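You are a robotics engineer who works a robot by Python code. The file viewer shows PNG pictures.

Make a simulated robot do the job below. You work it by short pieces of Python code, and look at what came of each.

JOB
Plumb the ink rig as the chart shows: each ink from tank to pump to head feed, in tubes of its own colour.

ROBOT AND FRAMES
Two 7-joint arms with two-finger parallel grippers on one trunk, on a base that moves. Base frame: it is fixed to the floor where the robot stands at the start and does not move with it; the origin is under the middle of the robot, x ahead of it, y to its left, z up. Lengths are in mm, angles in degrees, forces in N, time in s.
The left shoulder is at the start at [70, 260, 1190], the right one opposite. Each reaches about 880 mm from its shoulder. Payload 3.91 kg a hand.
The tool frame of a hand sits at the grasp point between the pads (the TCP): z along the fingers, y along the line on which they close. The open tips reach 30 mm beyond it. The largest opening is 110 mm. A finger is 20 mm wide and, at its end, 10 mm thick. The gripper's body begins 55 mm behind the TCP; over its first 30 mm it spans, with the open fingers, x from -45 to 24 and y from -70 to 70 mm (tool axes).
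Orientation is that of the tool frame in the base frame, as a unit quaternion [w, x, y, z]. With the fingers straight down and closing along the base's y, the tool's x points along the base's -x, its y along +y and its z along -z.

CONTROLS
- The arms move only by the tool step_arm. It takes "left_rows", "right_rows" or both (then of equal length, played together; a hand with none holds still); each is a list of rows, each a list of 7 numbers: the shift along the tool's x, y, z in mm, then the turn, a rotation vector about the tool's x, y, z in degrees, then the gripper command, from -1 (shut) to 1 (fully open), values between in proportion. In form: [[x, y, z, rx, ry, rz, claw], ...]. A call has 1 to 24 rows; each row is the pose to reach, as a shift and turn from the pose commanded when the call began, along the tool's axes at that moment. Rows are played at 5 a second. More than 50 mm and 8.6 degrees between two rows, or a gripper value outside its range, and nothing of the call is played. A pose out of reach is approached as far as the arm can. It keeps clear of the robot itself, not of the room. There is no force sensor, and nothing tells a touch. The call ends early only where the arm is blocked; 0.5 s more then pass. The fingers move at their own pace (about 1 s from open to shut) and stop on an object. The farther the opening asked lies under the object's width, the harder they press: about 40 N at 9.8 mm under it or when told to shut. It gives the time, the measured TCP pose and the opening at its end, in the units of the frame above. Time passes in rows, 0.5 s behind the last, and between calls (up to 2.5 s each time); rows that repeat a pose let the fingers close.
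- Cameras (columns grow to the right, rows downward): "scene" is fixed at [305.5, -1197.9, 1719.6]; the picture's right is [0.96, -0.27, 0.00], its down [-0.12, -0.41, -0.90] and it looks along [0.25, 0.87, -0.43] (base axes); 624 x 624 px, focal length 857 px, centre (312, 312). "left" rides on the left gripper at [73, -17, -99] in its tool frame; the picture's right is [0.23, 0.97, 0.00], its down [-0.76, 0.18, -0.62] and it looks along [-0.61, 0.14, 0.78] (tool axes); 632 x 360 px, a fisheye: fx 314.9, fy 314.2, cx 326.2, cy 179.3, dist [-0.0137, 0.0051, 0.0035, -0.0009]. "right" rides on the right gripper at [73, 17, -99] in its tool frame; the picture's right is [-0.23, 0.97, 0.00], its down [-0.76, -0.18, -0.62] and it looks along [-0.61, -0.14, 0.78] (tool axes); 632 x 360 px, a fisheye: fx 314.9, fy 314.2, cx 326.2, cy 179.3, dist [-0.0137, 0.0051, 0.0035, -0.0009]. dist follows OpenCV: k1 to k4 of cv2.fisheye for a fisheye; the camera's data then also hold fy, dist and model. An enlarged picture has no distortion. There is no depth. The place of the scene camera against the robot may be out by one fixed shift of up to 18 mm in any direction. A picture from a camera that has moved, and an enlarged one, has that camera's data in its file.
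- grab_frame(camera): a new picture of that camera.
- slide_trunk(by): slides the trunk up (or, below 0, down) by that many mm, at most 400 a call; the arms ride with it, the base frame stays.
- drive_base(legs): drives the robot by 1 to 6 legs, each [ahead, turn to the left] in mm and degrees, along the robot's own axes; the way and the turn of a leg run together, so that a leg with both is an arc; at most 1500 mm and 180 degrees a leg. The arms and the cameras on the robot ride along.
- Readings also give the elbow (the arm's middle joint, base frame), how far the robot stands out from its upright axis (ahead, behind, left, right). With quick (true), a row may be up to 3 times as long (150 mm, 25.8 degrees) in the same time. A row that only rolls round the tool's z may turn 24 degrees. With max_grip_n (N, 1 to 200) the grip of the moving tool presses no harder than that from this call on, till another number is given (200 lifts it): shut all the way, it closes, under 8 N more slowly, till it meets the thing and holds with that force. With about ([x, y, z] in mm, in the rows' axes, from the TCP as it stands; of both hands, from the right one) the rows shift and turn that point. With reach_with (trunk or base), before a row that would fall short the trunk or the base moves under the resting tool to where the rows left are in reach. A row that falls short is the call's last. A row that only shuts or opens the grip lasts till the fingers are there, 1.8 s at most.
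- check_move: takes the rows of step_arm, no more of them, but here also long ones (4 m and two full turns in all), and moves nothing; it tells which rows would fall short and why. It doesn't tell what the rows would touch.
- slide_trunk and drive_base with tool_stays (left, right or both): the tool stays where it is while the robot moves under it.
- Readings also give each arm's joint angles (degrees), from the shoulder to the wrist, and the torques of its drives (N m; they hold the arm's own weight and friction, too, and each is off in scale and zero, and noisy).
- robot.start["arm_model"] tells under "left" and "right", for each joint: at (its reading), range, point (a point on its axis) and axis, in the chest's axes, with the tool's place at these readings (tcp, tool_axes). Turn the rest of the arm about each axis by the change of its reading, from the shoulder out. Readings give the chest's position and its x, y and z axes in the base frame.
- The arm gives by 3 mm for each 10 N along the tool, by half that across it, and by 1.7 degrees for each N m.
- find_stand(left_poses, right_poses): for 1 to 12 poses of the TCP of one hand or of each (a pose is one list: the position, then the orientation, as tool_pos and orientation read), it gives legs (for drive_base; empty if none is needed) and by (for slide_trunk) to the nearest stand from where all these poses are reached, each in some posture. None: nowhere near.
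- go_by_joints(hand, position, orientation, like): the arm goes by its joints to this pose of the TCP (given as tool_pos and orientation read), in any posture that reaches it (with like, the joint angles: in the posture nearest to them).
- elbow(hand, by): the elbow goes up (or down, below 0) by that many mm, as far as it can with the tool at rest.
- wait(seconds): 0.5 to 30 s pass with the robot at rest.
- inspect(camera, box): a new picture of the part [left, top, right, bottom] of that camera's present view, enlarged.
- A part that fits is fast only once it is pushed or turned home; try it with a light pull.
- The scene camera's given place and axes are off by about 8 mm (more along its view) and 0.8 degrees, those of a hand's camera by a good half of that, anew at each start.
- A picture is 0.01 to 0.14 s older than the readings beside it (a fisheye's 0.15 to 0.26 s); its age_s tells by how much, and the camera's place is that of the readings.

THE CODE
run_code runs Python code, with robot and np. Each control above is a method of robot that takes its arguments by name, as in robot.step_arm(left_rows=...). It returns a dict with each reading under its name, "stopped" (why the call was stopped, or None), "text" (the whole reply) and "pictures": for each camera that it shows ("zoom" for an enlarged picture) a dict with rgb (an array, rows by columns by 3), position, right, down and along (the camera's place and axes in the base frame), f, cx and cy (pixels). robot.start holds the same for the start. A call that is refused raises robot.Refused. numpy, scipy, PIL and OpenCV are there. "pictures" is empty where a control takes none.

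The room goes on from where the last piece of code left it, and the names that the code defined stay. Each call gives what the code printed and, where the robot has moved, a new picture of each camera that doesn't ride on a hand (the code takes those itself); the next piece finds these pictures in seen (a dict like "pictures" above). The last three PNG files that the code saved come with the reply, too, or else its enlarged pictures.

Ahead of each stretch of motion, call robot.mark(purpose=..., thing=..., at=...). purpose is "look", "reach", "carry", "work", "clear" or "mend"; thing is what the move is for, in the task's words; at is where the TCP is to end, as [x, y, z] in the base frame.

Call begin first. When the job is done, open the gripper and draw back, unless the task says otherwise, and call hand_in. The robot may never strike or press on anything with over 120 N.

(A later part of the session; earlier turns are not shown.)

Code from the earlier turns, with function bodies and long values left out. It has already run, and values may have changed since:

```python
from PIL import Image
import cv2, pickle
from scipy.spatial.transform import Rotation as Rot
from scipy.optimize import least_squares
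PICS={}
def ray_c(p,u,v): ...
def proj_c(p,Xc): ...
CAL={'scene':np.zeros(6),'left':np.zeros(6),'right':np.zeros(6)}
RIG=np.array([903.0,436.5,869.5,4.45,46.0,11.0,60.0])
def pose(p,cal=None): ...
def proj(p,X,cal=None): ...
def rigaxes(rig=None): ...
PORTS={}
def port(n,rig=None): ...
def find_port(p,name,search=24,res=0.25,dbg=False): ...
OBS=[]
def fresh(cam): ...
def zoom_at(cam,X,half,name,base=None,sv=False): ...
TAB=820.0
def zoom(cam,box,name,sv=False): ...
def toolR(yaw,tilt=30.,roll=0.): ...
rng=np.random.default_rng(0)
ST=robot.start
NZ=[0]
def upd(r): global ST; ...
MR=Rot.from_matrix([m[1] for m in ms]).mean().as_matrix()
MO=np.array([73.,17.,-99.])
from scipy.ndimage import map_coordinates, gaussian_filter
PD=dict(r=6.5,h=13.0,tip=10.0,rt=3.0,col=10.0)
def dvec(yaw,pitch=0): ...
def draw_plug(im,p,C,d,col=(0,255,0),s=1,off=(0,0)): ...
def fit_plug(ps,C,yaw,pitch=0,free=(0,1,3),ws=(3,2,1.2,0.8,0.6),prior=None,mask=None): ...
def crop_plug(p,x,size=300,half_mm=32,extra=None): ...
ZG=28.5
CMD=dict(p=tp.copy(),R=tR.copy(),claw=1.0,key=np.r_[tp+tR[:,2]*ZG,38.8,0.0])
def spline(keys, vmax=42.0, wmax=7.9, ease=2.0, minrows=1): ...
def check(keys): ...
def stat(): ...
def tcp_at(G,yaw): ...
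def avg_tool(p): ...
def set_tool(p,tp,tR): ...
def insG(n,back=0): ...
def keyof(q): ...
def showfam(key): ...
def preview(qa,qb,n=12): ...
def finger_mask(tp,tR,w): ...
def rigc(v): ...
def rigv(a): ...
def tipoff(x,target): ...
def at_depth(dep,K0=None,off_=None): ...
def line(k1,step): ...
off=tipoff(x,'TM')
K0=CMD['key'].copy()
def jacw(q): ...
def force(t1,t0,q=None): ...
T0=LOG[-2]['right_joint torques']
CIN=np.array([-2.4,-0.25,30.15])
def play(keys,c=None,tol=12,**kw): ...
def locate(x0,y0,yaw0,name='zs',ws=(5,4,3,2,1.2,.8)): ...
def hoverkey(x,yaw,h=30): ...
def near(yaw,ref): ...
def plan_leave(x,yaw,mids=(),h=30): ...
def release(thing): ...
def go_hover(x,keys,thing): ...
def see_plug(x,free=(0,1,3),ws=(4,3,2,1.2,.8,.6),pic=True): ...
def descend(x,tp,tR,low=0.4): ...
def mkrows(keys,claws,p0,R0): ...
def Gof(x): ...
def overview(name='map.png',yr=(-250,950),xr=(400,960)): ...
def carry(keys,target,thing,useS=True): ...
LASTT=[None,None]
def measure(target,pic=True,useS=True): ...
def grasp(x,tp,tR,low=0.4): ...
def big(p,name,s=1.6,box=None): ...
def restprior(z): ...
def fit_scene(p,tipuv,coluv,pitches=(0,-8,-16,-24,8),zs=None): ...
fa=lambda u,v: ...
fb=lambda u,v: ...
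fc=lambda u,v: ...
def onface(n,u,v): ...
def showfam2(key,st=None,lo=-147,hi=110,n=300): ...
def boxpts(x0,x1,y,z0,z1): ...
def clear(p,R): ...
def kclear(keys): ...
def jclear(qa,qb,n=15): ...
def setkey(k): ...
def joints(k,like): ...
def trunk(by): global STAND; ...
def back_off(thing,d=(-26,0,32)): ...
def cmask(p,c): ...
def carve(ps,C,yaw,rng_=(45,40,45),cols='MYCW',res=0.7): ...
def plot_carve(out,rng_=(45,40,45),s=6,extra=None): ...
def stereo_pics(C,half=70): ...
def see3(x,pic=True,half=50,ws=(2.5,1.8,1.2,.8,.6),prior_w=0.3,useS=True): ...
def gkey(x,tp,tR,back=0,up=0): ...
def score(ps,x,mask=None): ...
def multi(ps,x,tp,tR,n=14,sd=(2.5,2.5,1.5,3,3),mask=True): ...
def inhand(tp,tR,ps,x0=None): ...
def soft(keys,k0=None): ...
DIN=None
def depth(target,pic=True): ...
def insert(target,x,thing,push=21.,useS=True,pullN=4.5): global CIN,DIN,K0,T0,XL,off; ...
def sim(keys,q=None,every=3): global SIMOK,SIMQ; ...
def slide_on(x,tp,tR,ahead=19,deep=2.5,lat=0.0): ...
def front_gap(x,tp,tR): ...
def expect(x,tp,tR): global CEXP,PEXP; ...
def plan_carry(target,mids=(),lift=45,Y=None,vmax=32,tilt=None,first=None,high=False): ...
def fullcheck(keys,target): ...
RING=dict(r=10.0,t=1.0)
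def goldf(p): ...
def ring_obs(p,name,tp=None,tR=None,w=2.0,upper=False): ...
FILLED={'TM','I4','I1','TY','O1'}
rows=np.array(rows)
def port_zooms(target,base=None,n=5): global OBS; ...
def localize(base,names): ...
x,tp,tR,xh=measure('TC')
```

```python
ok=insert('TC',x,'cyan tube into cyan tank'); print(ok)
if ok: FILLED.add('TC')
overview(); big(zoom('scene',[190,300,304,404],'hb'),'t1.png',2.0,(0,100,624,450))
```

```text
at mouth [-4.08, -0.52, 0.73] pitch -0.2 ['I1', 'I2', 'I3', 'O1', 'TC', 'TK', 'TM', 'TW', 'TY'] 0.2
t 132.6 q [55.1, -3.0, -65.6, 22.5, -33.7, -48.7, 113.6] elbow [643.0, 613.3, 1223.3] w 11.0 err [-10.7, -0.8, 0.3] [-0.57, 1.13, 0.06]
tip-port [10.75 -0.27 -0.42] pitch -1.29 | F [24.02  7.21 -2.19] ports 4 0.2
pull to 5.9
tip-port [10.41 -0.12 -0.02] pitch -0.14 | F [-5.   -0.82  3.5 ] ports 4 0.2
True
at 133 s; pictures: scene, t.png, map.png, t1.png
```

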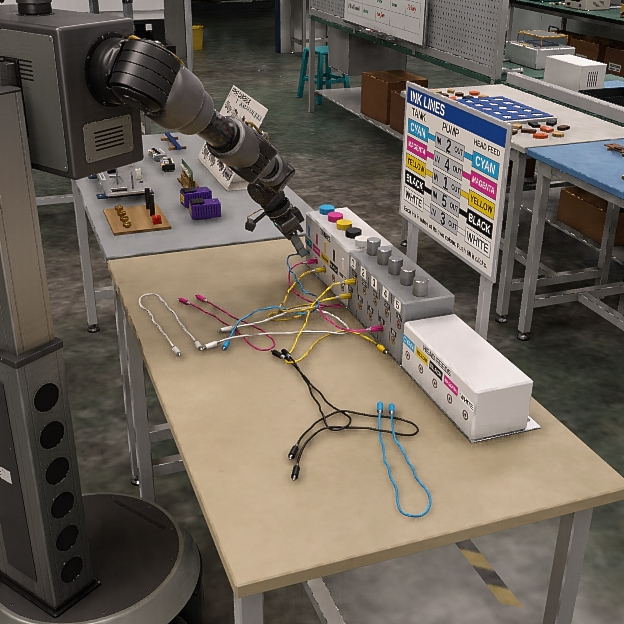

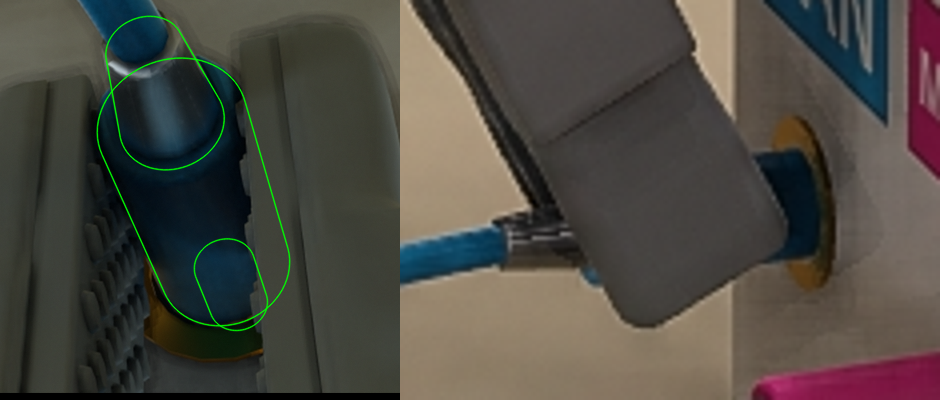

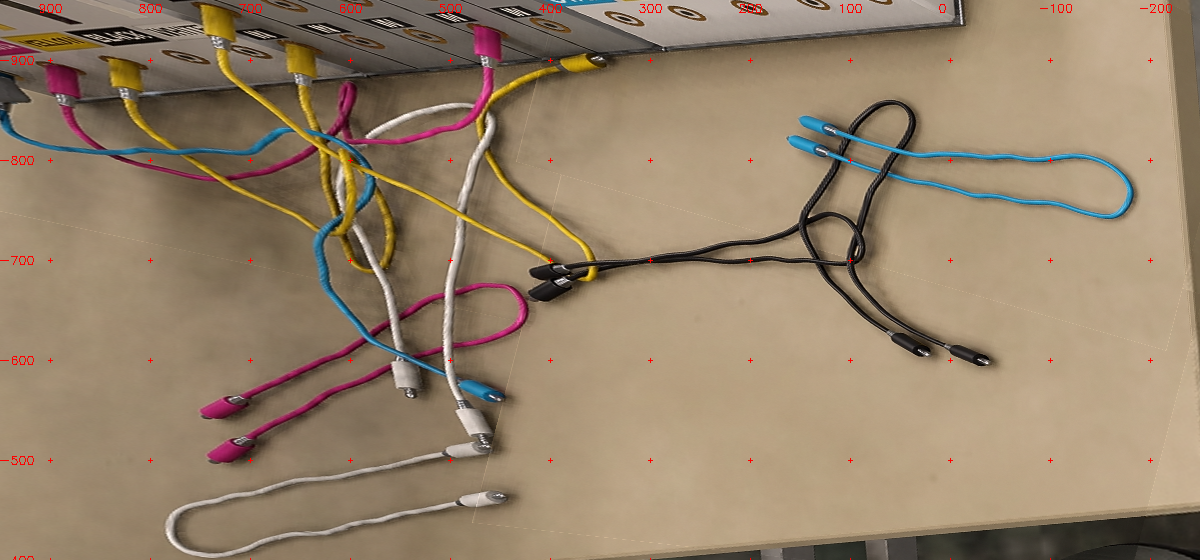

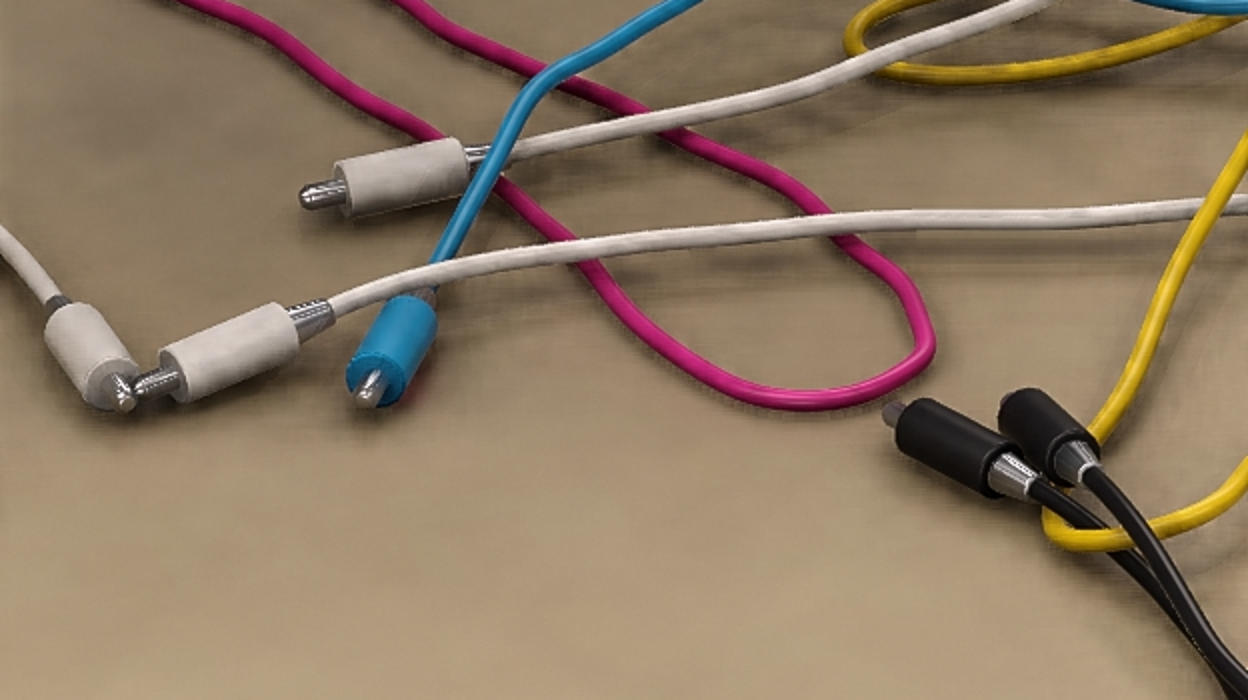

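```python
x,e,k=fit_scene('hb',fb(133,390),fb(332,310),(0,-8)); print(x,e); WOPEN=24
def plan_leave(x,yaw,mids=(),h=32,ahead=-8,up=45):
    k0=CMD['key'].copy(); k0[:3]+=rigv([1,0,0]); H=np.r_[Gof(x)+dvec(x[3])*ahead+[0,0,h],yaw,30+x[4]]
    k1=k0.copy(); k1[:3]+=rigv([-20,0,42])
    k2=H.copy(); k2[:3]+=[0,0,up]; k2[3]+=np.clip((k1[3]-H[3])*0.1,-15,15)
    return np.array(soft(spline([k0,k1,*mids,k2,H],vmax=40)))
def pathcheck(keys):
    sim(keys,every=0); print(len(keys),'rows; sim',SIMOK,np.round(SIMQ[-1]).astype(int),'clear',kclear(keys)[3:].min(0)); c=check(keys); print(c); return c.startswith('every')
def look3(x,n=5,sd=(1.5,1.5,1,2,2),half=60,wait=0.5):
    if wait: upd(robot.wait(seconds=wait))
    p,zs,tp,tR,base=stereo_pics(x[:3],half); x=multi([p,zs],x,tp,tR,n=n,sd=sd); return x,tp,tR
keys=plan_leave(x,x[3]+360,[[690,740,940,70,30],[590,590,935,145,28]])
if pathcheck(keys):
    release('cyan tube in cyan tank'); go_hover(x,keys,'white tube, first plug'); x,tp,tR=look3(x)
```

```text
[ 536.1  469.   827.7 -159.2   -6.1] 0.07486057271430634
30 rows; sim True [ 46  45 -97 110 -67 -17 -13] clear [70.8 52.3 34.4]
every row is in reach
t 141.2 q [45.2, 44.9, -94.9, 109.7, -68.8, -18.0, -13.1] elbow [742.3, 316.0, 1220.8] w 24.0 err [1.2, 0.3, 0.9] [0.04, 0.05, 0.04]
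ports [] 0 [0. 0. 0.]
0.19 [ 535.9  467.2  828.6 -159.7   -6.9] in tool [ 2.2  2.  62.8]
0.283 [ 535.2  470.1  826.7 -143.3    3.9] in tool [ 3.3 -1.  64.4]
0.284 [ 535.2  470.2  826.7 -143.     4.2] in tool [ 3.3 -1.1 64.4]
at 142 s; pictures: scene, t.png
```

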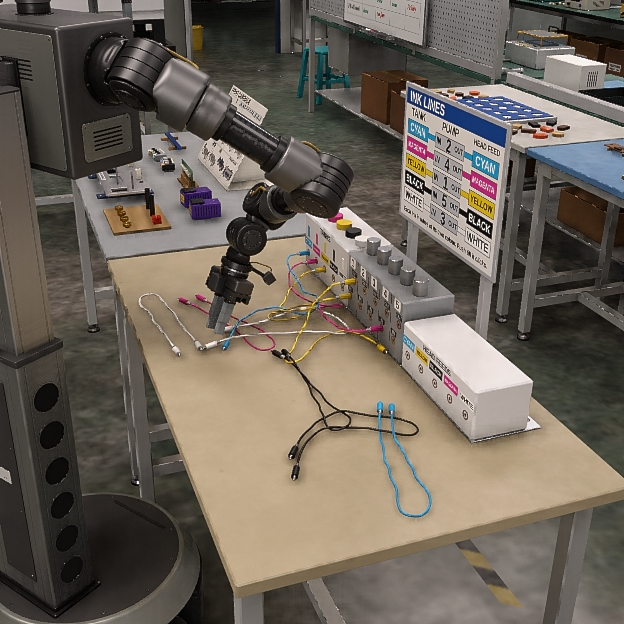

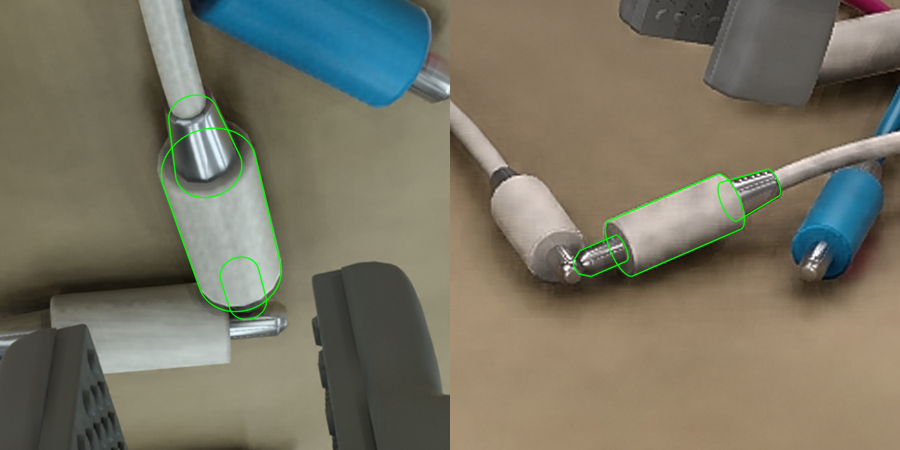

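```python
def relfit(x,tp,tR,ws=(2.5,1.8,1.2,.8,.6)):
    p=PICS['hand']; m=finger_mask(tp,tR,ST['right_width']); res=[]
    for i in range(6):
        x0=x+(rng.normal(size=5)*[1.5,1.5,0,2,0] if i else 0)
        xx,e,k=fit_plug([p],x0[:3],x0[3],x0[4],free=(0,1,3),ws=ws,mask=m); res.append((score([p],xx,m),xx))
    s_,xx=min(res,key=lambda t:t[0]); print('rel',xx,round(s_,3),'in tool',(xx[:3]-tp)@tR); return xx,s_
def look1(x,wait=0.0):
    if wait: upd(robot.wait(seconds=wait))
    p,zs,tp,tR,base=stereo_pics(x[:3],55); xx,s_=relfit(x,tp,tR); Image.fromarray(np.hstack([crop_plug(p,xx,450,30),crop_plug(zs,xx,450,45)])).save('t.png'); return xx,tp,tR,s_
def close_if_ok(x):
    xx,tp,tR,s_=look1(x); c=(xx[:3]-tp)@tR; g=front_gap(xx,tp,tR); h=(tp+tR[:,2]*ZG)[2]-(xx[2]-2*dvec(xx[3],xx[4])[2]); print('gap %.1f lateral %.1f height %.1f'%(g,c[1],h))
    if not(2.8<g<8.5 and abs(c[1])<3.5 and h<1.3 and s_<0.25): print('NOT closed'); return False,xx,tp,tR
    expect(xx,tp,tR); play([CMD['key']],-1.0); print('width',ST['right_width']); return 9.5<ST['right_width']<12.5,xx,tp,tR
def drop_on(x,tp,tR,deep=None):
    deep=min(1.5,max(0.1,x[2]-TAB-6.2)) if deep is None else deep
    k1=gkey(x,tp,tR,0.3,-deep); k0=CMD['key']; ks=[k0+(k1-k0)*np.array([a,a,b,a,a]) for a,b in [(0.5,0.3),(0.9,0.7),(1,1)]]
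    if np.abs(k1-k0)[3:].max()>14: ks=list(spline([k0,ks[1],k1],vmax=15))
    play(soft(ks)); stat()
x,s_=relfit(x,tp,tR); drop_on(x,tp,tR); ok,x,tp,tR=close_if_ok(x); print(ok)
if ok:
    keys=plan_carry('I3',[[610,470,920,140,28],[715,460,935,60,30]],lift=50,high=True); fullcheck(keys,'I3')
```

```text
rel [ 537.3  467.7  828.6 -159.1   -6.9] 0.134 in tool [ 3.6  2.  62.2]
t 142.7 q [41.4, 43.4, -95.7, 104.0, -64.2, -20.3, -18.4] elbow [727.7, 318.8, 1204.0] w 24.0 err [-0.7, 0.8, -0.4] [0.11, 0.13, -0.1]
ports [] 0 [0. 0. 0.]
rel [ 539.5  468.7  828.6 -159.4   -6.9] 0.134 in tool [ 0.1  0.2 26. ]
gap 1.7 lateral 0.2 height -2.5
NOT closed
False
at 143 s; pictures: scene, t.png
```

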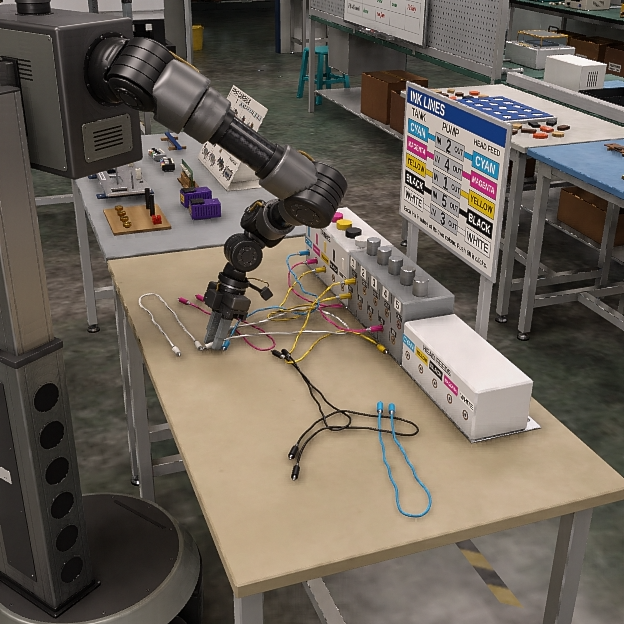

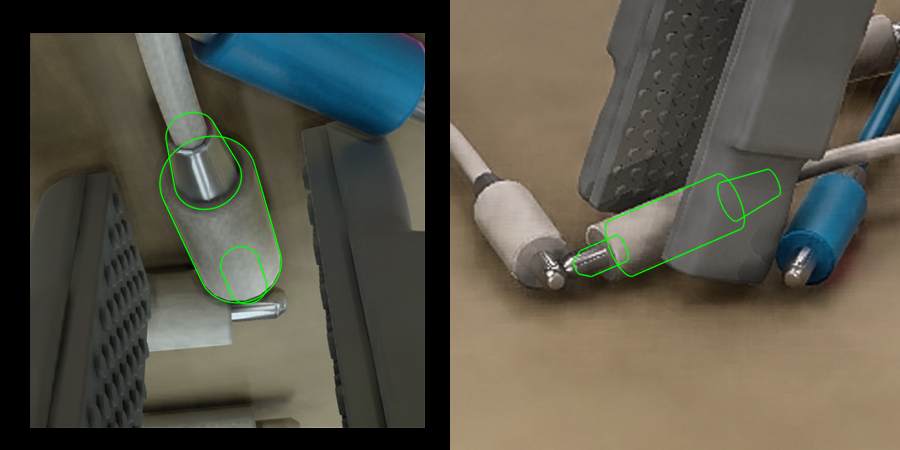

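```python
x0=np.array([536.0,468.3,828.0,-159.4,-6.5]); xx,tp,tR,s_=look1(x0,0.5); stat(); print(front_gap(xx,tp,tR),front_gap(x0,tp,tR),(x0[:3]-tp)@tR)
xf,e,k=fit_plug([PICS['hand']],xx[:3],xx[3],xx[4],free=(0,1,2,3),ws=(1,.7,.5),mask=finger_mask(tp,tR,24)); print(xf,e,(xf[:3]-tp)@tR,front_gap(xf,tp,tR))
zs=PICS['side']; im=np.array(zs['rgb']).astype(np.uint8); uv=proj(zs,xx[:3]); s=5; off_=np.round(uv-60); im=np.array(Image.fromarray(im[int(off_[1]):int(off_[1])+120,int(off_[0]):int(off_[0])+120]).resize((600,600),Image.BICUBIC))
for sg in (-1,1):
    for y in (12,22):
        U=(proj(zs,tp+np.array([[-10,sg*y,10],[-10,sg*y,30],[10,sg*y,30],[10,sg*y,10]])@tR.T)-off_)*s; cv2.polylines(im,[U.astype(np.int32)],False,(255,255,0),1,cv2.LINE_AA)
draw_plug(im,zs,xx[:3],dvec(xx[3],xx[4]),s=s,off=off_); Image.fromarray(im).save('t0.png')
```

```text
ports [] 0 [0. 0. 0.]
rel [ 534.4  466.8  828.  -159.7   -6.5] 0.227 in tool [-4.5  0.  28.8]
t 143.2 q [41.4, 43.4, -95.7, 104.1, -64.2, -20.3, -18.4] elbow [727.7, 318.8, 1204.0] w 24.0 err [-0.8, 0.6, -0.3] [0.14, 0.0, -0.12]
7.083457813886327 5.026482478996686 [-2.6 -0.8 27.9]
[ 538.3  468.   830.4 -159.3   -6.5] 0.02556017043839652 [-1.6  0.3 25. ] 2.738891806963025
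at 143 s; pictures: scene, t.png, t0.png
```

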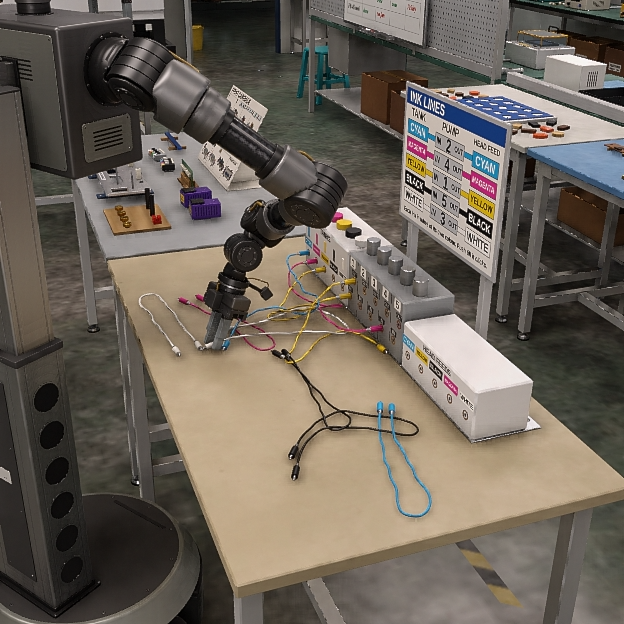

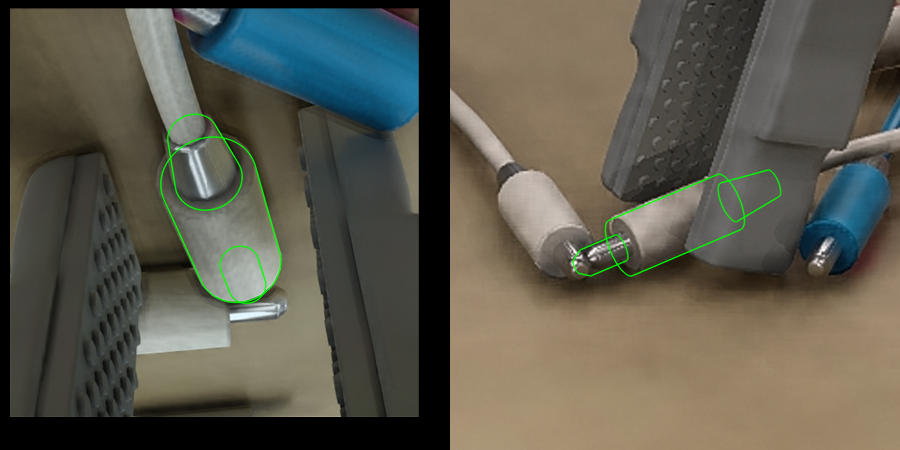

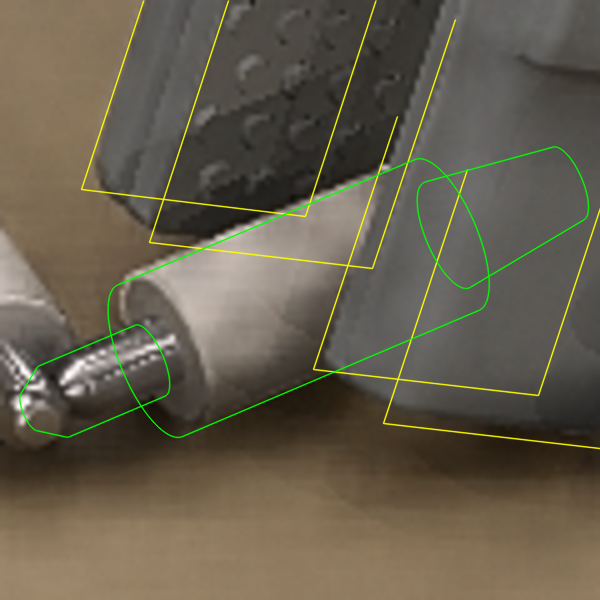

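```python
expect(x0,tp,tR); play([CMD['key']],-1.0); print('width',ST['right_width'])
for r_,h_ in [(6.0,12.5),(6.1,12.5),(6.1,12.3),(6.1,12.1),(6.15,12.3)]:
    PD.update(r=r_,h=h_); out=[]
    for n,c,yw in [('h1',[651.8,664.1],-81.3),('h2',[608.3,657.4],-81.4),('h3',[561,698.3],103.8),('h5',[652,664],-81.3)]:
        xf,e,k=fit_plug([PICS[n]],[*c,TAB+6],yw,0,free=(0,1,2,3,4),ws=(1.5,1,.7,.5)); out.append('z%+.1f p%+.1f e%.2f'%(xf[2]-TAB-6,xf[4],e))
    print(r_,h_,out)
PD.update(r=6.0,h=12.5)
```

```text
CEXP [-2.6 -0.8 27.9] PEXP 0.4
width 10.7
6.0 12.5 ['z-0.9 p-0.0 e0.02', 'z-0.5 p+0.2 e0.03', 'z+1.7 p+3.6 e0.02', 'z+1.1 p-1.3 e0.04']
6.1 12.5 ['z-3.4 p+1.2 e0.02', 'z-2.9 p+1.4 e0.02', 'z-0.5 p+1.9 e0.02', 'z-0.1 p-0.8 e0.04']
6.1 12.3 ['z-3.4 p+2.5 e0.02', 'z-2.9 p+2.8 e0.02', 'z-0.4 p-0.1 e0.02', 'z-0.1 p-0.2 e0.04']
6.1 12.1 ['z-3.3 p+3.8 e0.02', 'z-2.9 p+4.1 e0.02', 'z-0.1 p-1.9 e0.02', 'z-0.1 p+0.3 e0.04']
6.15 12.3 ['z-4.6 p+3.2 e0.02', 'z-4.1 p+3.4 e0.02', 'z-1.4 p-0.9 e0.02', 'z-0.6 p-0.0 e0.04']
at 144 s; pictures: scene
```

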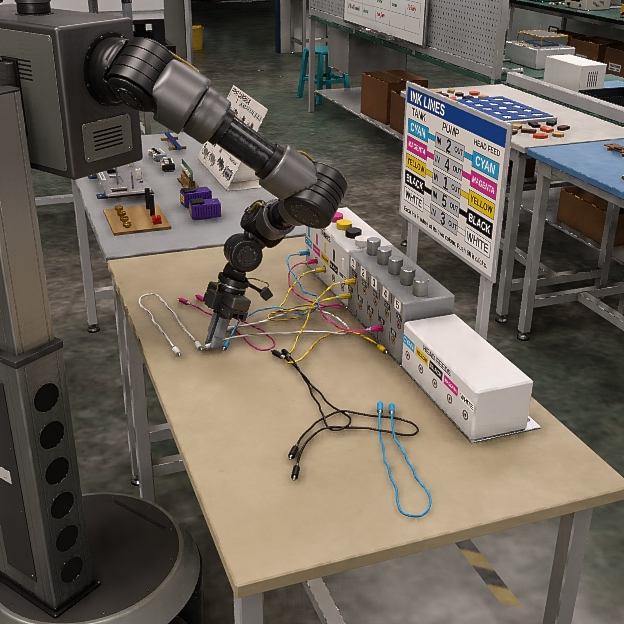

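```python
def carry(keys,target,thing,useS=True):
    robot.mark(purpose='carry',thing=thing,at=tcp_at(insG(target),RIG[3])); play(keys); upd(robot.wait(seconds=0.5)); stat()
    if ST['right_width']<9: print('LOST'); return None
    return measure(target,useS=useS)[0]
keys=plan_carry('I3',[[610,470,920,140,28],[715,460,935,62,30]],lift=50,high=True)
if fullcheck(keys,'I3'):
    x=carry(keys,'I3','white tube to pump 3 IN'); big(zoom_at('scene',[720,480,850],80,'heap'),'t0.png',1.5)
```

```text
31 rows; sim True end [ 29  61 -74  98 -25 -53 128] [ 32  60 -73  92 -27 -48 126] clear [29.  53.4 36.6]
every row is in reach
t 152.1 q [29.9, 61.3, -74.3, 98.8, -25.7, -52.8, 128.4] elbow [713.7, 202.9, 1253.2] w 10.7 err [0.3, -0.3, 0.7] [-0.04, 0.17, -0.03]
ports ['I1', 'I2', 'I3', 'I4', 'O1', 'O2'] max 0.3 corr [-1.17  1.74  0.28  0.03 -0.    0.04] tool-cmd [-1.14  1.9   1.46]
hand C in tool [-2.93 -0.26 27.73] yaw -0.02 pitch 1.9 tip-port [-14.83   1.22   2.25] 0.03 19
both C in tool [-3.44 -0.32 28.52] yaw -0.15 pitch 2.19 tip-port [-14.01   1.11   1.93] 0.05 48
at 152 s; pictures: scene, t.png, t0.png
```

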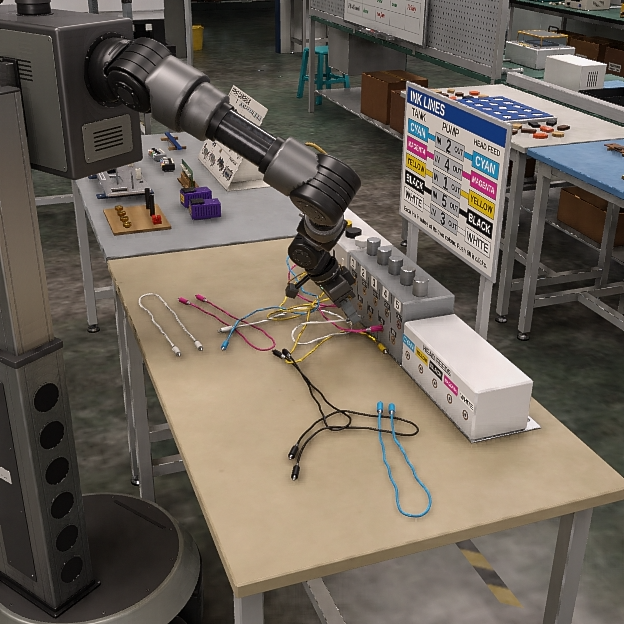

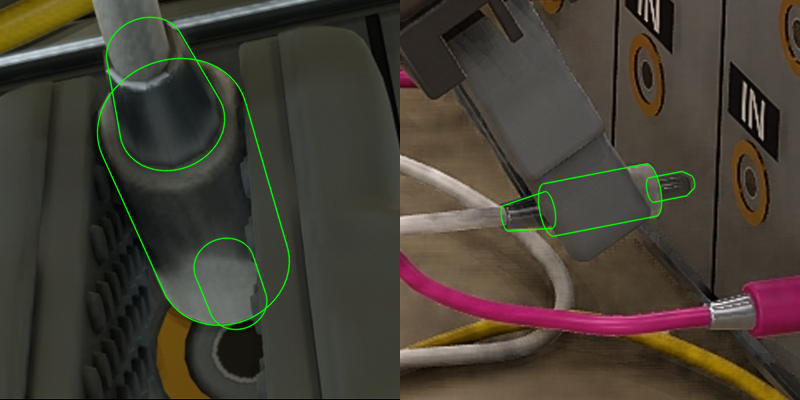

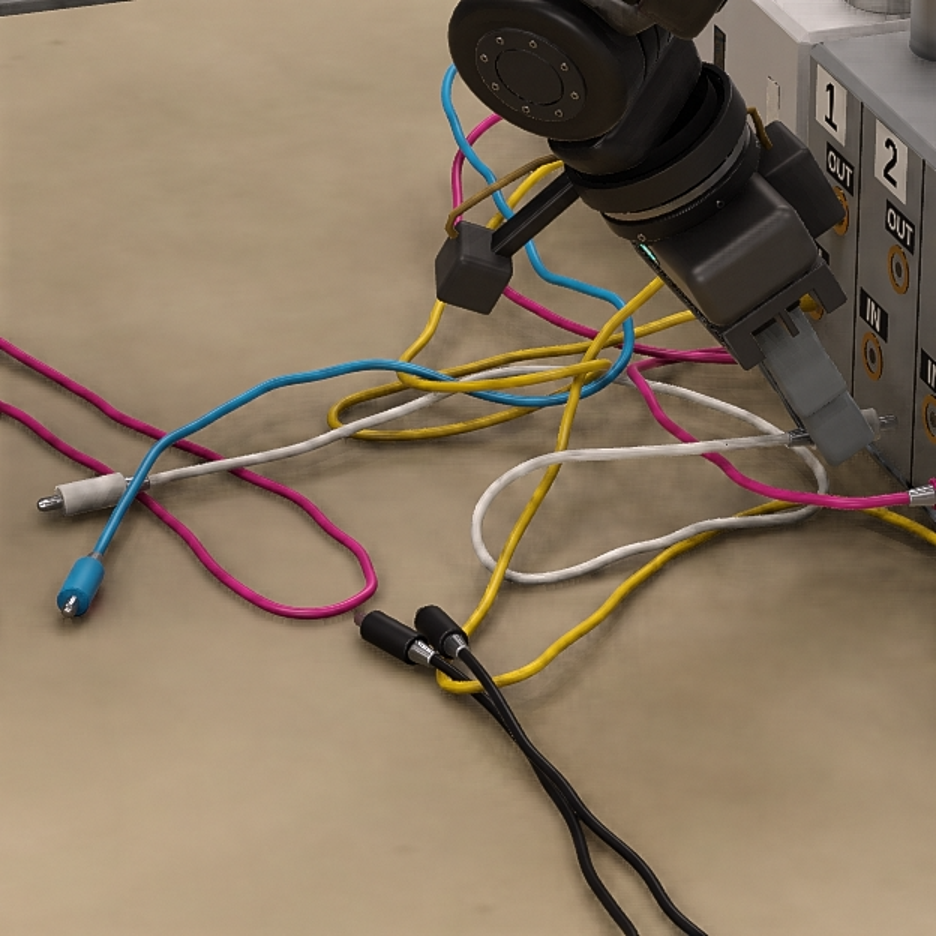

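```python
def insert(target,x,thing,push=21.,useS=True,pullN=4.5):
    global off,K0,CIN,T0,XL,DIN
    off=tipoff(x,target); K0=CMD['key'].copy(); CIN=(x[:3]-LASTT[0])@LASTT[1]; DIN=dvec(x[3],x[4])@LASTT[1]
    if abs(x[4])>1.2 and off[0]<-5:
        K0[4]-=x[4]; v=CIN+DIN*22.5-[0,0,ZG]; off+=rigc((toolR(K0[3],K0[4])-CMD['R'])@v)
    for it in range(4):
        if off[0]<-5:
            off[1:]*=0.85; n=max(2,int(np.ceil((-3-off[0])/6))); play(soft([at_depth(d) for d in np.linspace(off[0],-3,n+1)[1:]]))
        elif np.hypot(*off[1:])>1.3:
            off[1:]*=0.75; play(soft([at_depth(min(off[0]+0.8,-1.5))]))
        else: break
        base,names=port_zooms(target); tp,tR,dx,ks,mx=localize(base,names); d=tR@DIN
        x=np.r_[tp+tR@CIN,np.degrees(np.arctan2(d[1],d[0])),np.degrees(np.arcsin(d[2]))]; XL=x; LASTT[:]=[tp,tR]
        off=tipoff(x,target); K0=CMD['key'].copy(); print('at mouth',np.round(off,2).tolist(),'pitch %.1f'%x[4],len(ks),round(mx,1))
        if len(ks)<2: print('too few ports seen'); return False
    T0=ST['right_joint torques']
    if np.hypot(*off[1:])>1.5 or abs(x[4])>4: print('not aligned, stopped'); measure(target,useS=useS); return False
    robot.mark(purpose='work',thing=thing,at=tcp_at(insG(target),RIG[3])); off[1:]*=0.7
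    play([at_depth(d) for d in [0,3,7,11,15,push-1.5,push]],tol=18); d=depth(target)
    if d[0]<9.0: print('NOT home'); stat(); return False
    F=force(ST['right_joint torques'],T0)[0][0]; zero=np.clip(push-F/1.75,8.5,11.5); pl=zero-pullN/1.75
    play([at_depth(d) for d in [15,pl+2.5,pl]],tol=18); d2=depth(target); ok=d2[0]>max(9.0,d[0]-0.55)
    if ok: FILLED.add(target)
    return ok
print(insert('I3',x,'white tube into pump 3 IN'))
x,p=locate(570,462,-125)
Image.fromarray(crop_plug(p,x,500,70)).save('t0.png')
```

```text
at mouth [-2.77, -0.18, 0.07] pitch 0.3 6 0.4
tip-port [10.6  -0.02 -0.33] pitch -0.54 | F [18.57 -0.06 -6.53] ports 2 0.3
tip-port [10.54 -0.05 -0.19] pitch 0.71 | F [-3.44  1.38 -3.28] ports 2 0.3
True
plug [ 566.2  464.7  826.4 -113.4    0. ] 0.08 96
at 156 s; pictures: scene, t.png, t0.png
```

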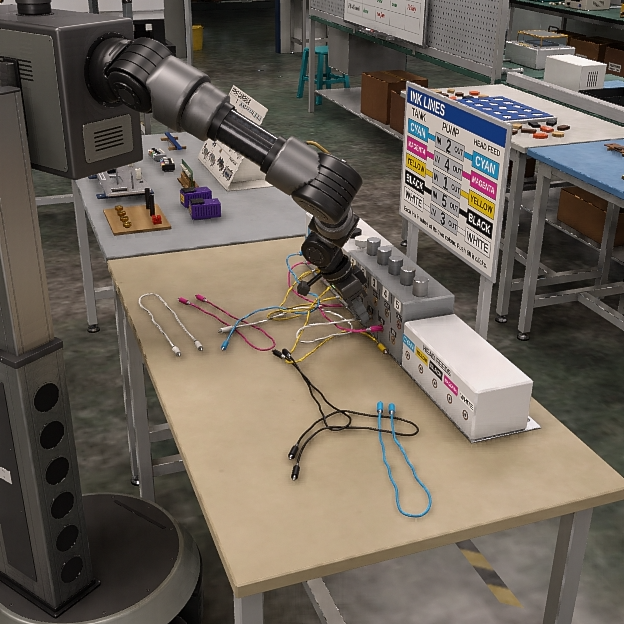

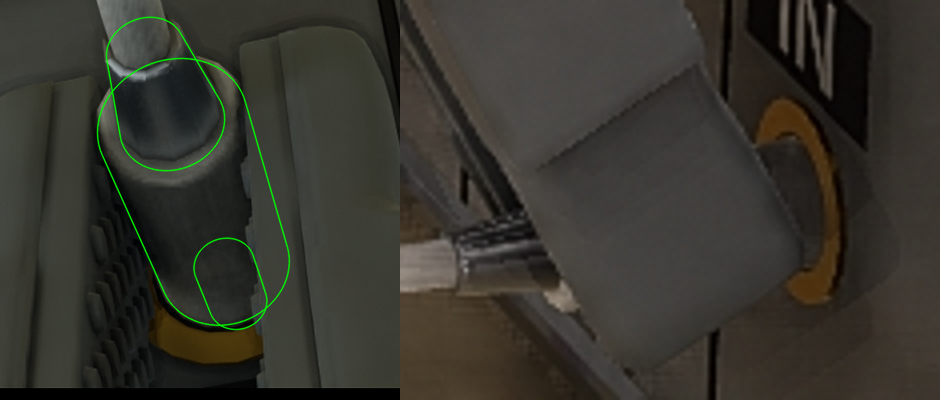

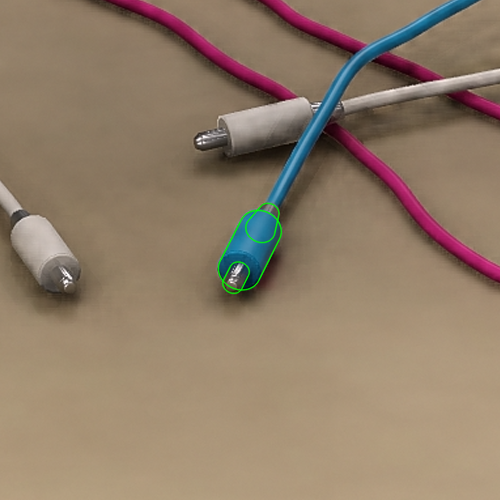

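```python
x[4]=-3; x[2]+=0.6
keys=plan_leave(x,x[3]+360,[[745,440,945,55,30],[640,450,935,160,28]])
if pathcheck(keys):
    release('white tube in pump 3 IN'); go_hover(x,keys,'cyan tube, second plug'); x,tp,tR=look3(x)
```

```text
36 rows; sim True [  53   30 -106  103  -83  -19  -40] clear [68.4 50.5 33.1]
every row is in reach
t 164.8 q [62.9, 26.8, -121.9, 104.9, -70.3, -13.4, -37.1] elbow [756.8, 455.4, 1253.5] w 24.9 err [1.0, 1.1, -0.5] [0.25, 0.17, 0.22]
ports [] 0 [0. 0. 0.]
0.097 [ 566.2  464.1  826.8 -113.6   -0.4] in tool [ 3.7  0.8 63.1]
0.098 [ 566.2  464.1  826.8 -113.6   -0.4] in tool [ 3.7  0.8 63.1]
0.098 [ 566.2  464.1  826.8 -113.6   -0.4] in tool [ 3.7  0.8 63.1]
at 165 s; pictures: scene, t.png
```

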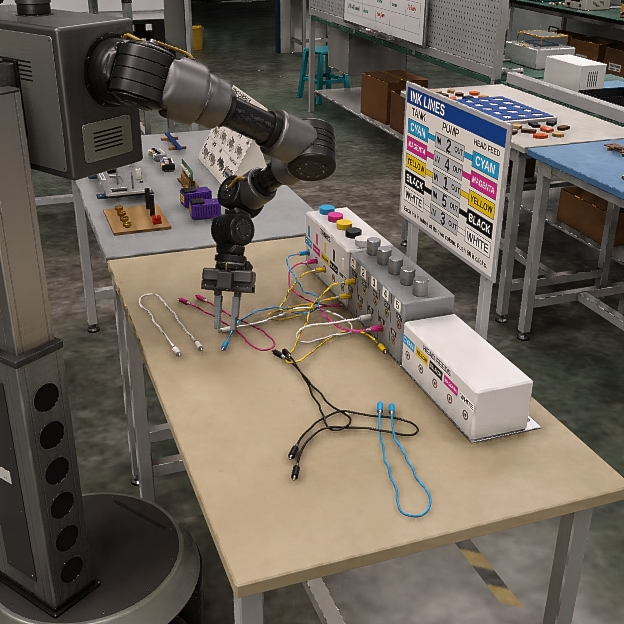

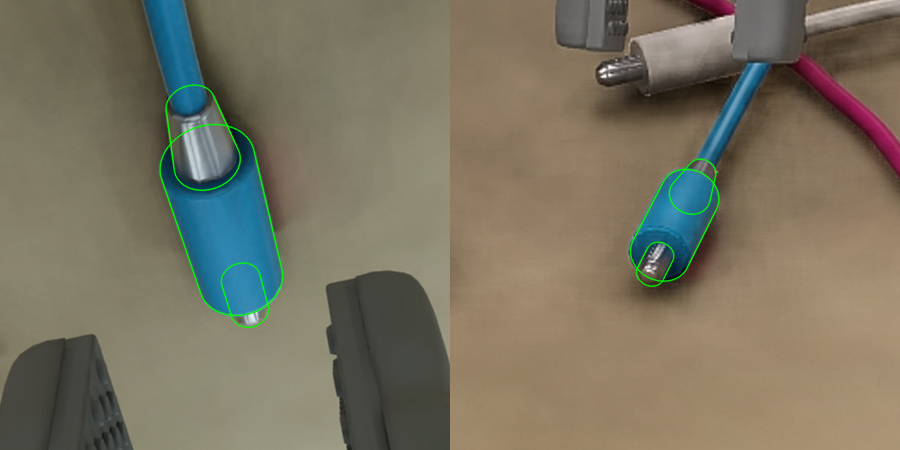

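```python
def close_if_ok(x):
    xx,tp,tR,s_=look1(x,0.5); c=(xx[:3]-tp)@tR; g=front_gap(xx,tp,tR); g2=front_gap(x,tp,tR); h=(tp+tR[:,2]*ZG)[2]-(xx[2]-2*dvec(xx[3],xx[4])[2]); print('gap %.1f (by earlier fit %.1f) lateral %.1f height %.1f'%(g,g2,c[1],h))
    if not(2.8<(g+g2)/2<8.5 and abs(g-g2)<3.5 and abs(c[1])<3.5 and h<1.3 and s_<0.25): print('NOT closed'); return False,xx,tp,tR
    xm=(xx+x)/2; xm[3]=xx[3]; expect(xm,tp,tR); play([CMD['key']],-1.0); print('width',ST['right_width']); return 9.5<ST['right_width']<12.5,xx,tp,tR
x[2]=TAB+6.1; x,s_=relfit(x,tp,tR); drop_on(x,tp,tR); ok,x,tp,tR=close_if_ok(x); print(ok)
if ok:
    keys=plan_carry('I2',[[635,490,925,165,30],[725,500,940,70,30]],lift=50,high=True)
    if fullcheck(keys,'I2'):
        x=carry(keys,'I2','cyan tube to pump 2 IN'); big(zoom_at('scene',[720,520,850],80,'heap'),'t0.png',1.5)
```

```text
rel [ 566.1  463.8  826.5 -113.6   -0.4] 0.067 in tool [ 3.6  0.8 63.6]
t 166.3 q [58.9, 24.9, -123.0, 97.0, -68.6, -12.1, -41.2] elbow [742.3, 461.0, 1231.5] w 24.9 err [-1.8, -0.6, -1.0] [0.06, -0.14, -0.16]
ports [] 0 [0. 0. 0.]
rel [ 566.2  464.5  826.5 -113.7   -0.4] 0.106 in tool [ 0.   0.6 28.5]
gap 3.1 (by earlier fit 3.8) lateral 0.6 height 0.0
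CEXP [-0.3  0.7 28.7] PEXP 0.1
width 10.7
True
37 rows; sim True end [ 45  54 -90  96 -34 -54 143] [ 47  53 -89  90 -33 -49 140] clear [27.4 55.2 38.4]
every row is in reach
t 176.1 q [45.1, 54.0, -89.3, 96.5, -34.6, -54.7, 143.2] elbow [746.1, 266.0, 1251.8] w 10.8 err [-1.0, 1.0, -0.4] [-0.03, 0.06, -0.03]
ports ['I1', 'I2', 'I3', 'I4', 'TW'] max 0.2 corr [-0.96  0.55  0.66  0.02 -0.01  0.01] tool-cmd [-1.22  1.12  0.35]
hand C in tool [-0.75 -0.24 28.66] yaw 0.06 pitch 0.29 tip-port [-14.77   0.49   0.41] 0.02 28
both C in tool [-1.18 -0.29 29.33] yaw -0.03 pitch 0.37 tip-port [-14.07   0.4    0.08] 0.08 53
at 176 s; pictures: scene, t.png, t0.png
```

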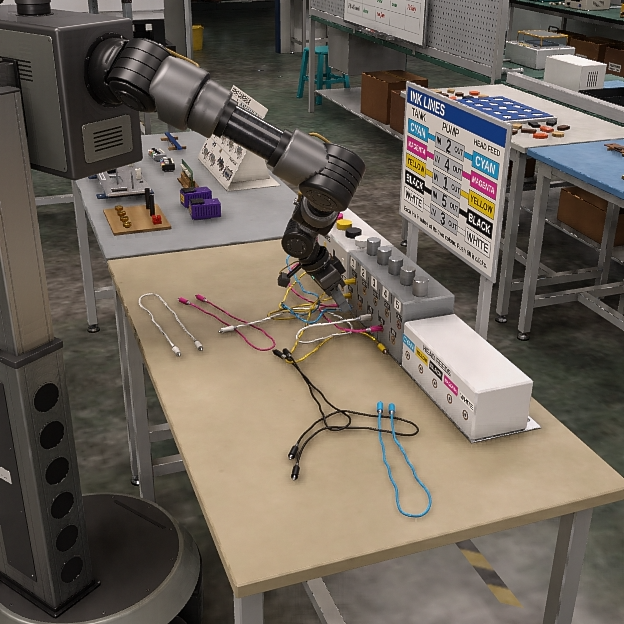

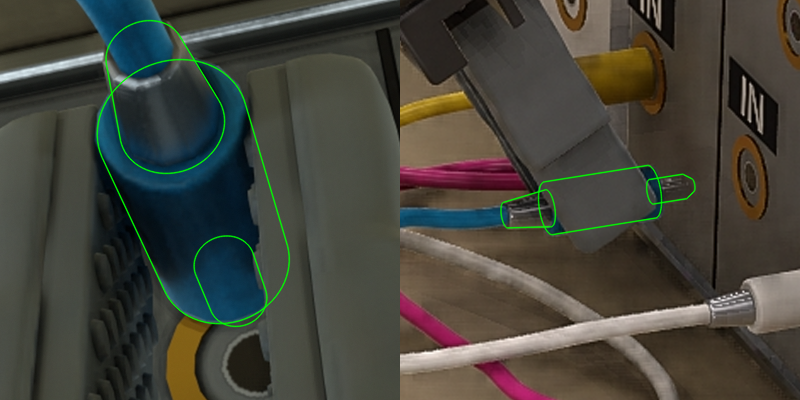

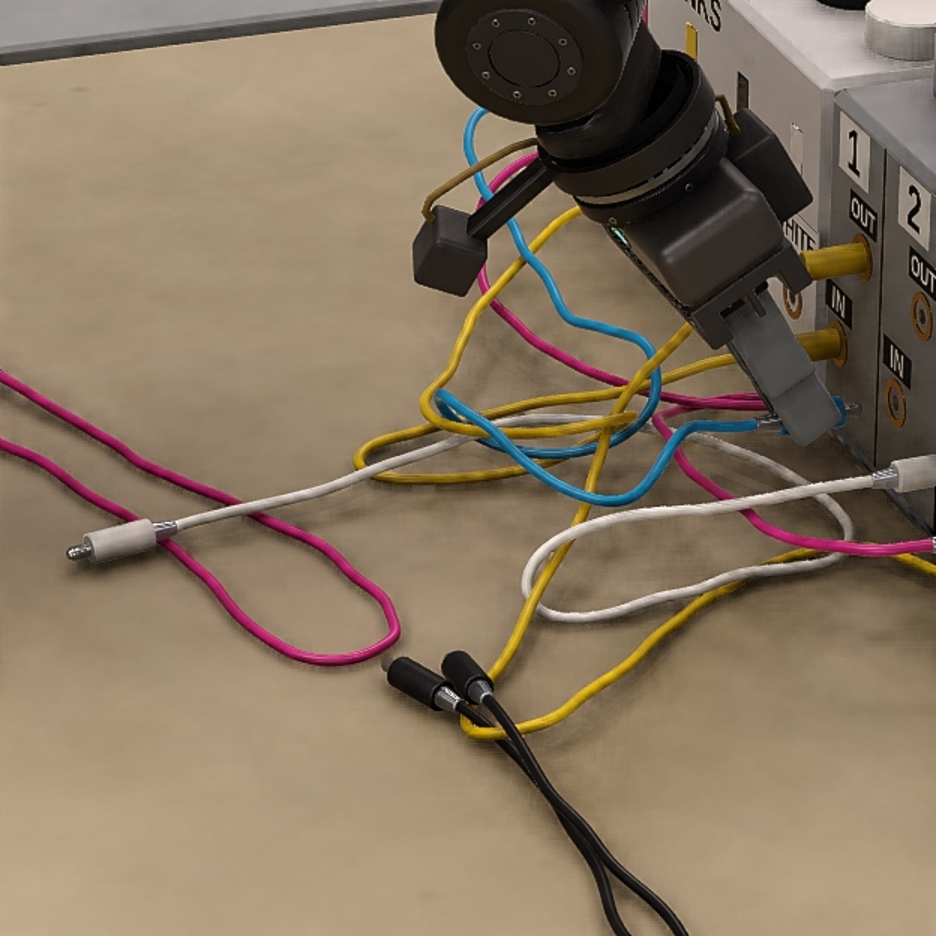

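```python
print(insert('I2',x,'cyan tube into pump 2 IN'))
p=zoom_at('scene',[582,537,827],52,'zs'); x,e,k=fit_plug([p],[582.4,537,827.3],-176,-4,free=(0,1,3),ws=(3,2,1.2,.8)); print(x,e)
Image.fromarray(crop_plug(p,x,500,60)).save('t0.png')
```

```text
at mouth [-2.3, 1.11, 0.6] pitch 0.5 3 0.2
tip-port [9.85 0.06 0.17] pitch -0.50 | F [17.42  1.44 -0.52] ports 2 0.4
tip-port [9.93 0.1  0.33] pitch 0.31 | F [-3.74 -0.59  5.03] ports 2 0.3
True
[ 584.8  536.7  827.3 -171.8   -4. ] 0.1867549848735796
at 180 s; pictures: scene, t.png, t0.png
```

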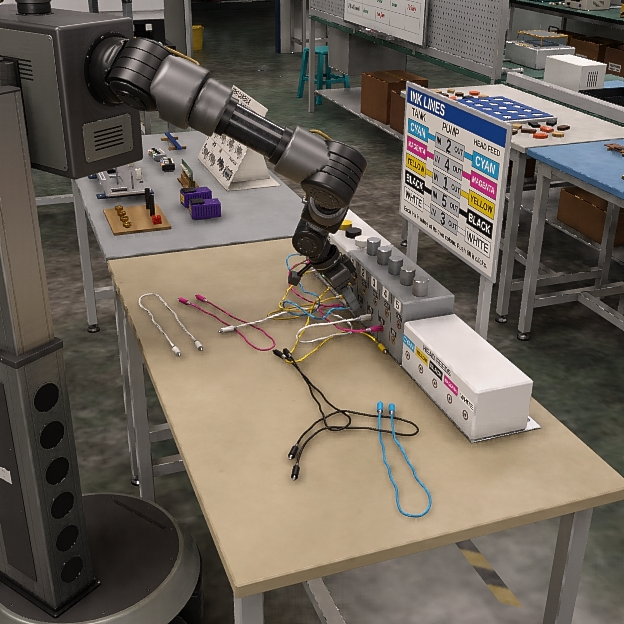

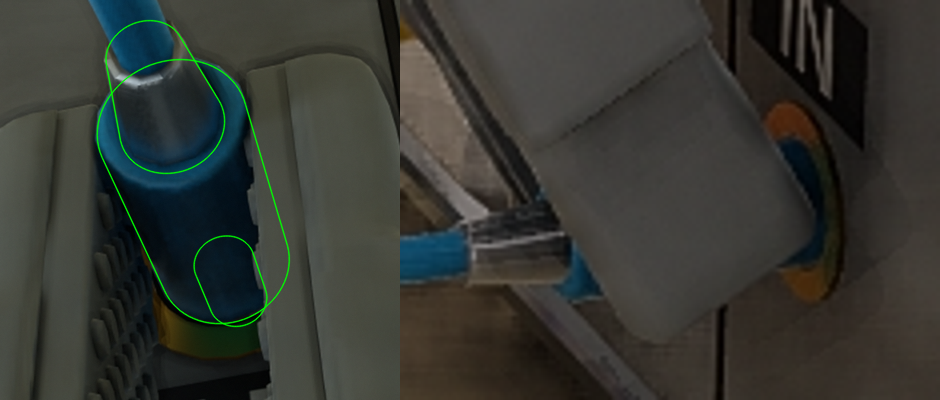

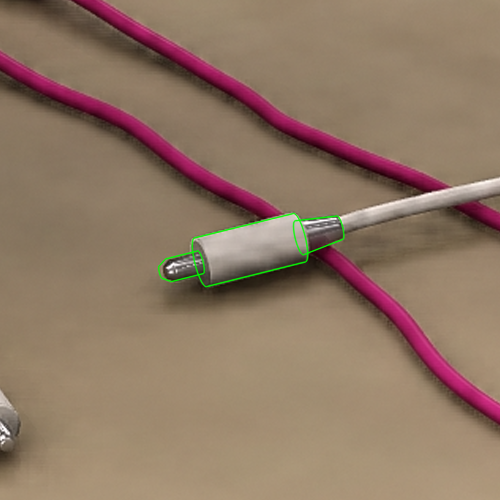

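```python
WOPEN=22
keys=plan_leave(x,x[3]+360,[[760,485,945,45,30],[660,505,935,130,28]],ahead=2)
if pathcheck(keys):
    release('cyan tube in pump 2 IN'); go_hover(x,keys,'white tube, second plug'); x,tp,tR=look3(x)
```

```text
28 rows; sim True [  58   40 -108  100  -57   -4   -5] clear [65.5 51.1 33.6]
every row is in reach
t 186.7 q [58.7, 40.3, -108.3, 99.9, -56.4, -3.4, -4.7] elbow [768.8, 368.8, 1257.4] w 21.8 err [1.6, -0.3, 1.0] [0.1, 0.07, -0.08]
ports [] 0 [0. 0. 0.]
0.159 [ 584.7  535.2  828.1 -167.    -1. ] in tool [12.9  1.3 58.7]
0.16 [ 584.7  535.2  828.1 -167.    -1. ] in tool [12.9  1.3 58.7]
0.16 [ 584.7  535.2  828.1 -167.    -1. ] in tool [12.9  1.3 58.7]
at 187 s; pictures: scene, t.png
```

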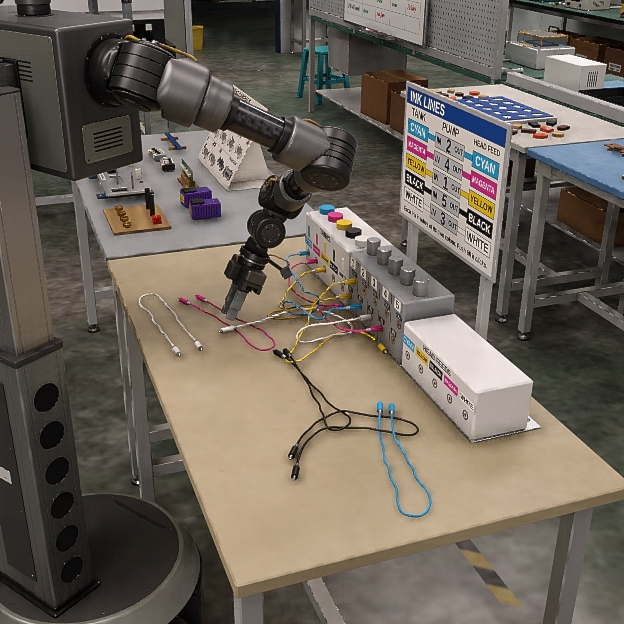

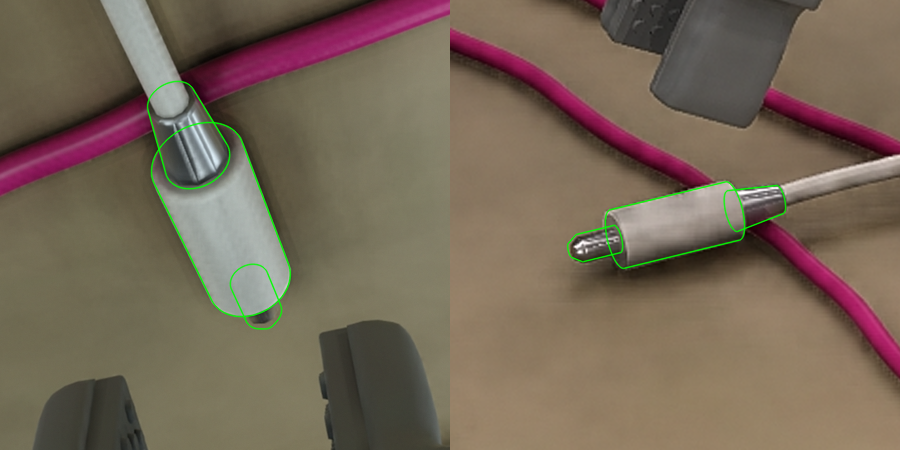

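```python
x[2]=827.6; x[4]=-3.5; x,s_=relfit(x,tp,tR); drop_on(x,tp,tR,deep=0.6); ok,x,tp,tR=close_if_ok(x); print(ok)
if ok:
    keys=plan_carry('TW',[[630,590,925,125,30],[725,615,940,55,30]],lift=50,high=True)
    if fullcheck(keys,'TW'):
        x=carry(keys,'TW','white tube to white tank'); big(zoom_at('scene',[720,560,850],80,'heap'),'t0.png',1.5)
```

```text
rel [ 583.5  535.1  827.6 -167.1   -3.5] 0.185 in tool [12.1  1.3 59.7]
t 188.4 q [56.3, 36.5, -110.0, 92.8, -55.2, -2.6, -11.7] elbow [757.4, 390.0, 1241.6] w 21.8 err [0.5, 0.5, 1.6] [0.21, -0.19, -0.12]
ports [] 0 [0. 0. 0.]
rel [ 586.2  536.1  827.6 -167.3   -3.5] 0.159 in tool [ 0.6  0.3 28. ]
gap 2.3 (by earlier fit 5.1) lateral 0.3 height -0.3
CEXP [-0.6  0.5 28.7] PEXP 0.2
width 10.7
True
30 rows; sim True end [ 47  39 -82  87 -48 -59 150] [ 49  39 -83  80 -45 -53 145] clear [27.7 55.  38.2]
every row is in reach
t 197.4 q [43.0, 38.9, -75.7, 86.7, -48.3, -60.5, 145.2] elbow [733.7, 355.5, 1204.7] w 10.7 err [-0.3, 0.6, -1.9] [-0.03, 0.06, -0.03]
ports ['I2', 'I3', 'I4', 'O2', 'TK', 'TW', 'TY'] max 0.2 corr [-0.84  0.33  0.92  0.07 -0.01  0.04] tool-cmd [-1.26  1.03 -0.82]
hand C in tool [ 0.46 -0.25 28.18] yaw 0.01 pitch 1.92 tip-port [-16.39   0.42  -0.53] 0.04 32
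both C in tool [ 0.9  -0.15 27.45] yaw 0.03 pitch 1.71 tip-port [-17.14   0.52  -0.2 ] 0.07 50
at 197 s; pictures: scene, t.png, t0.png
```

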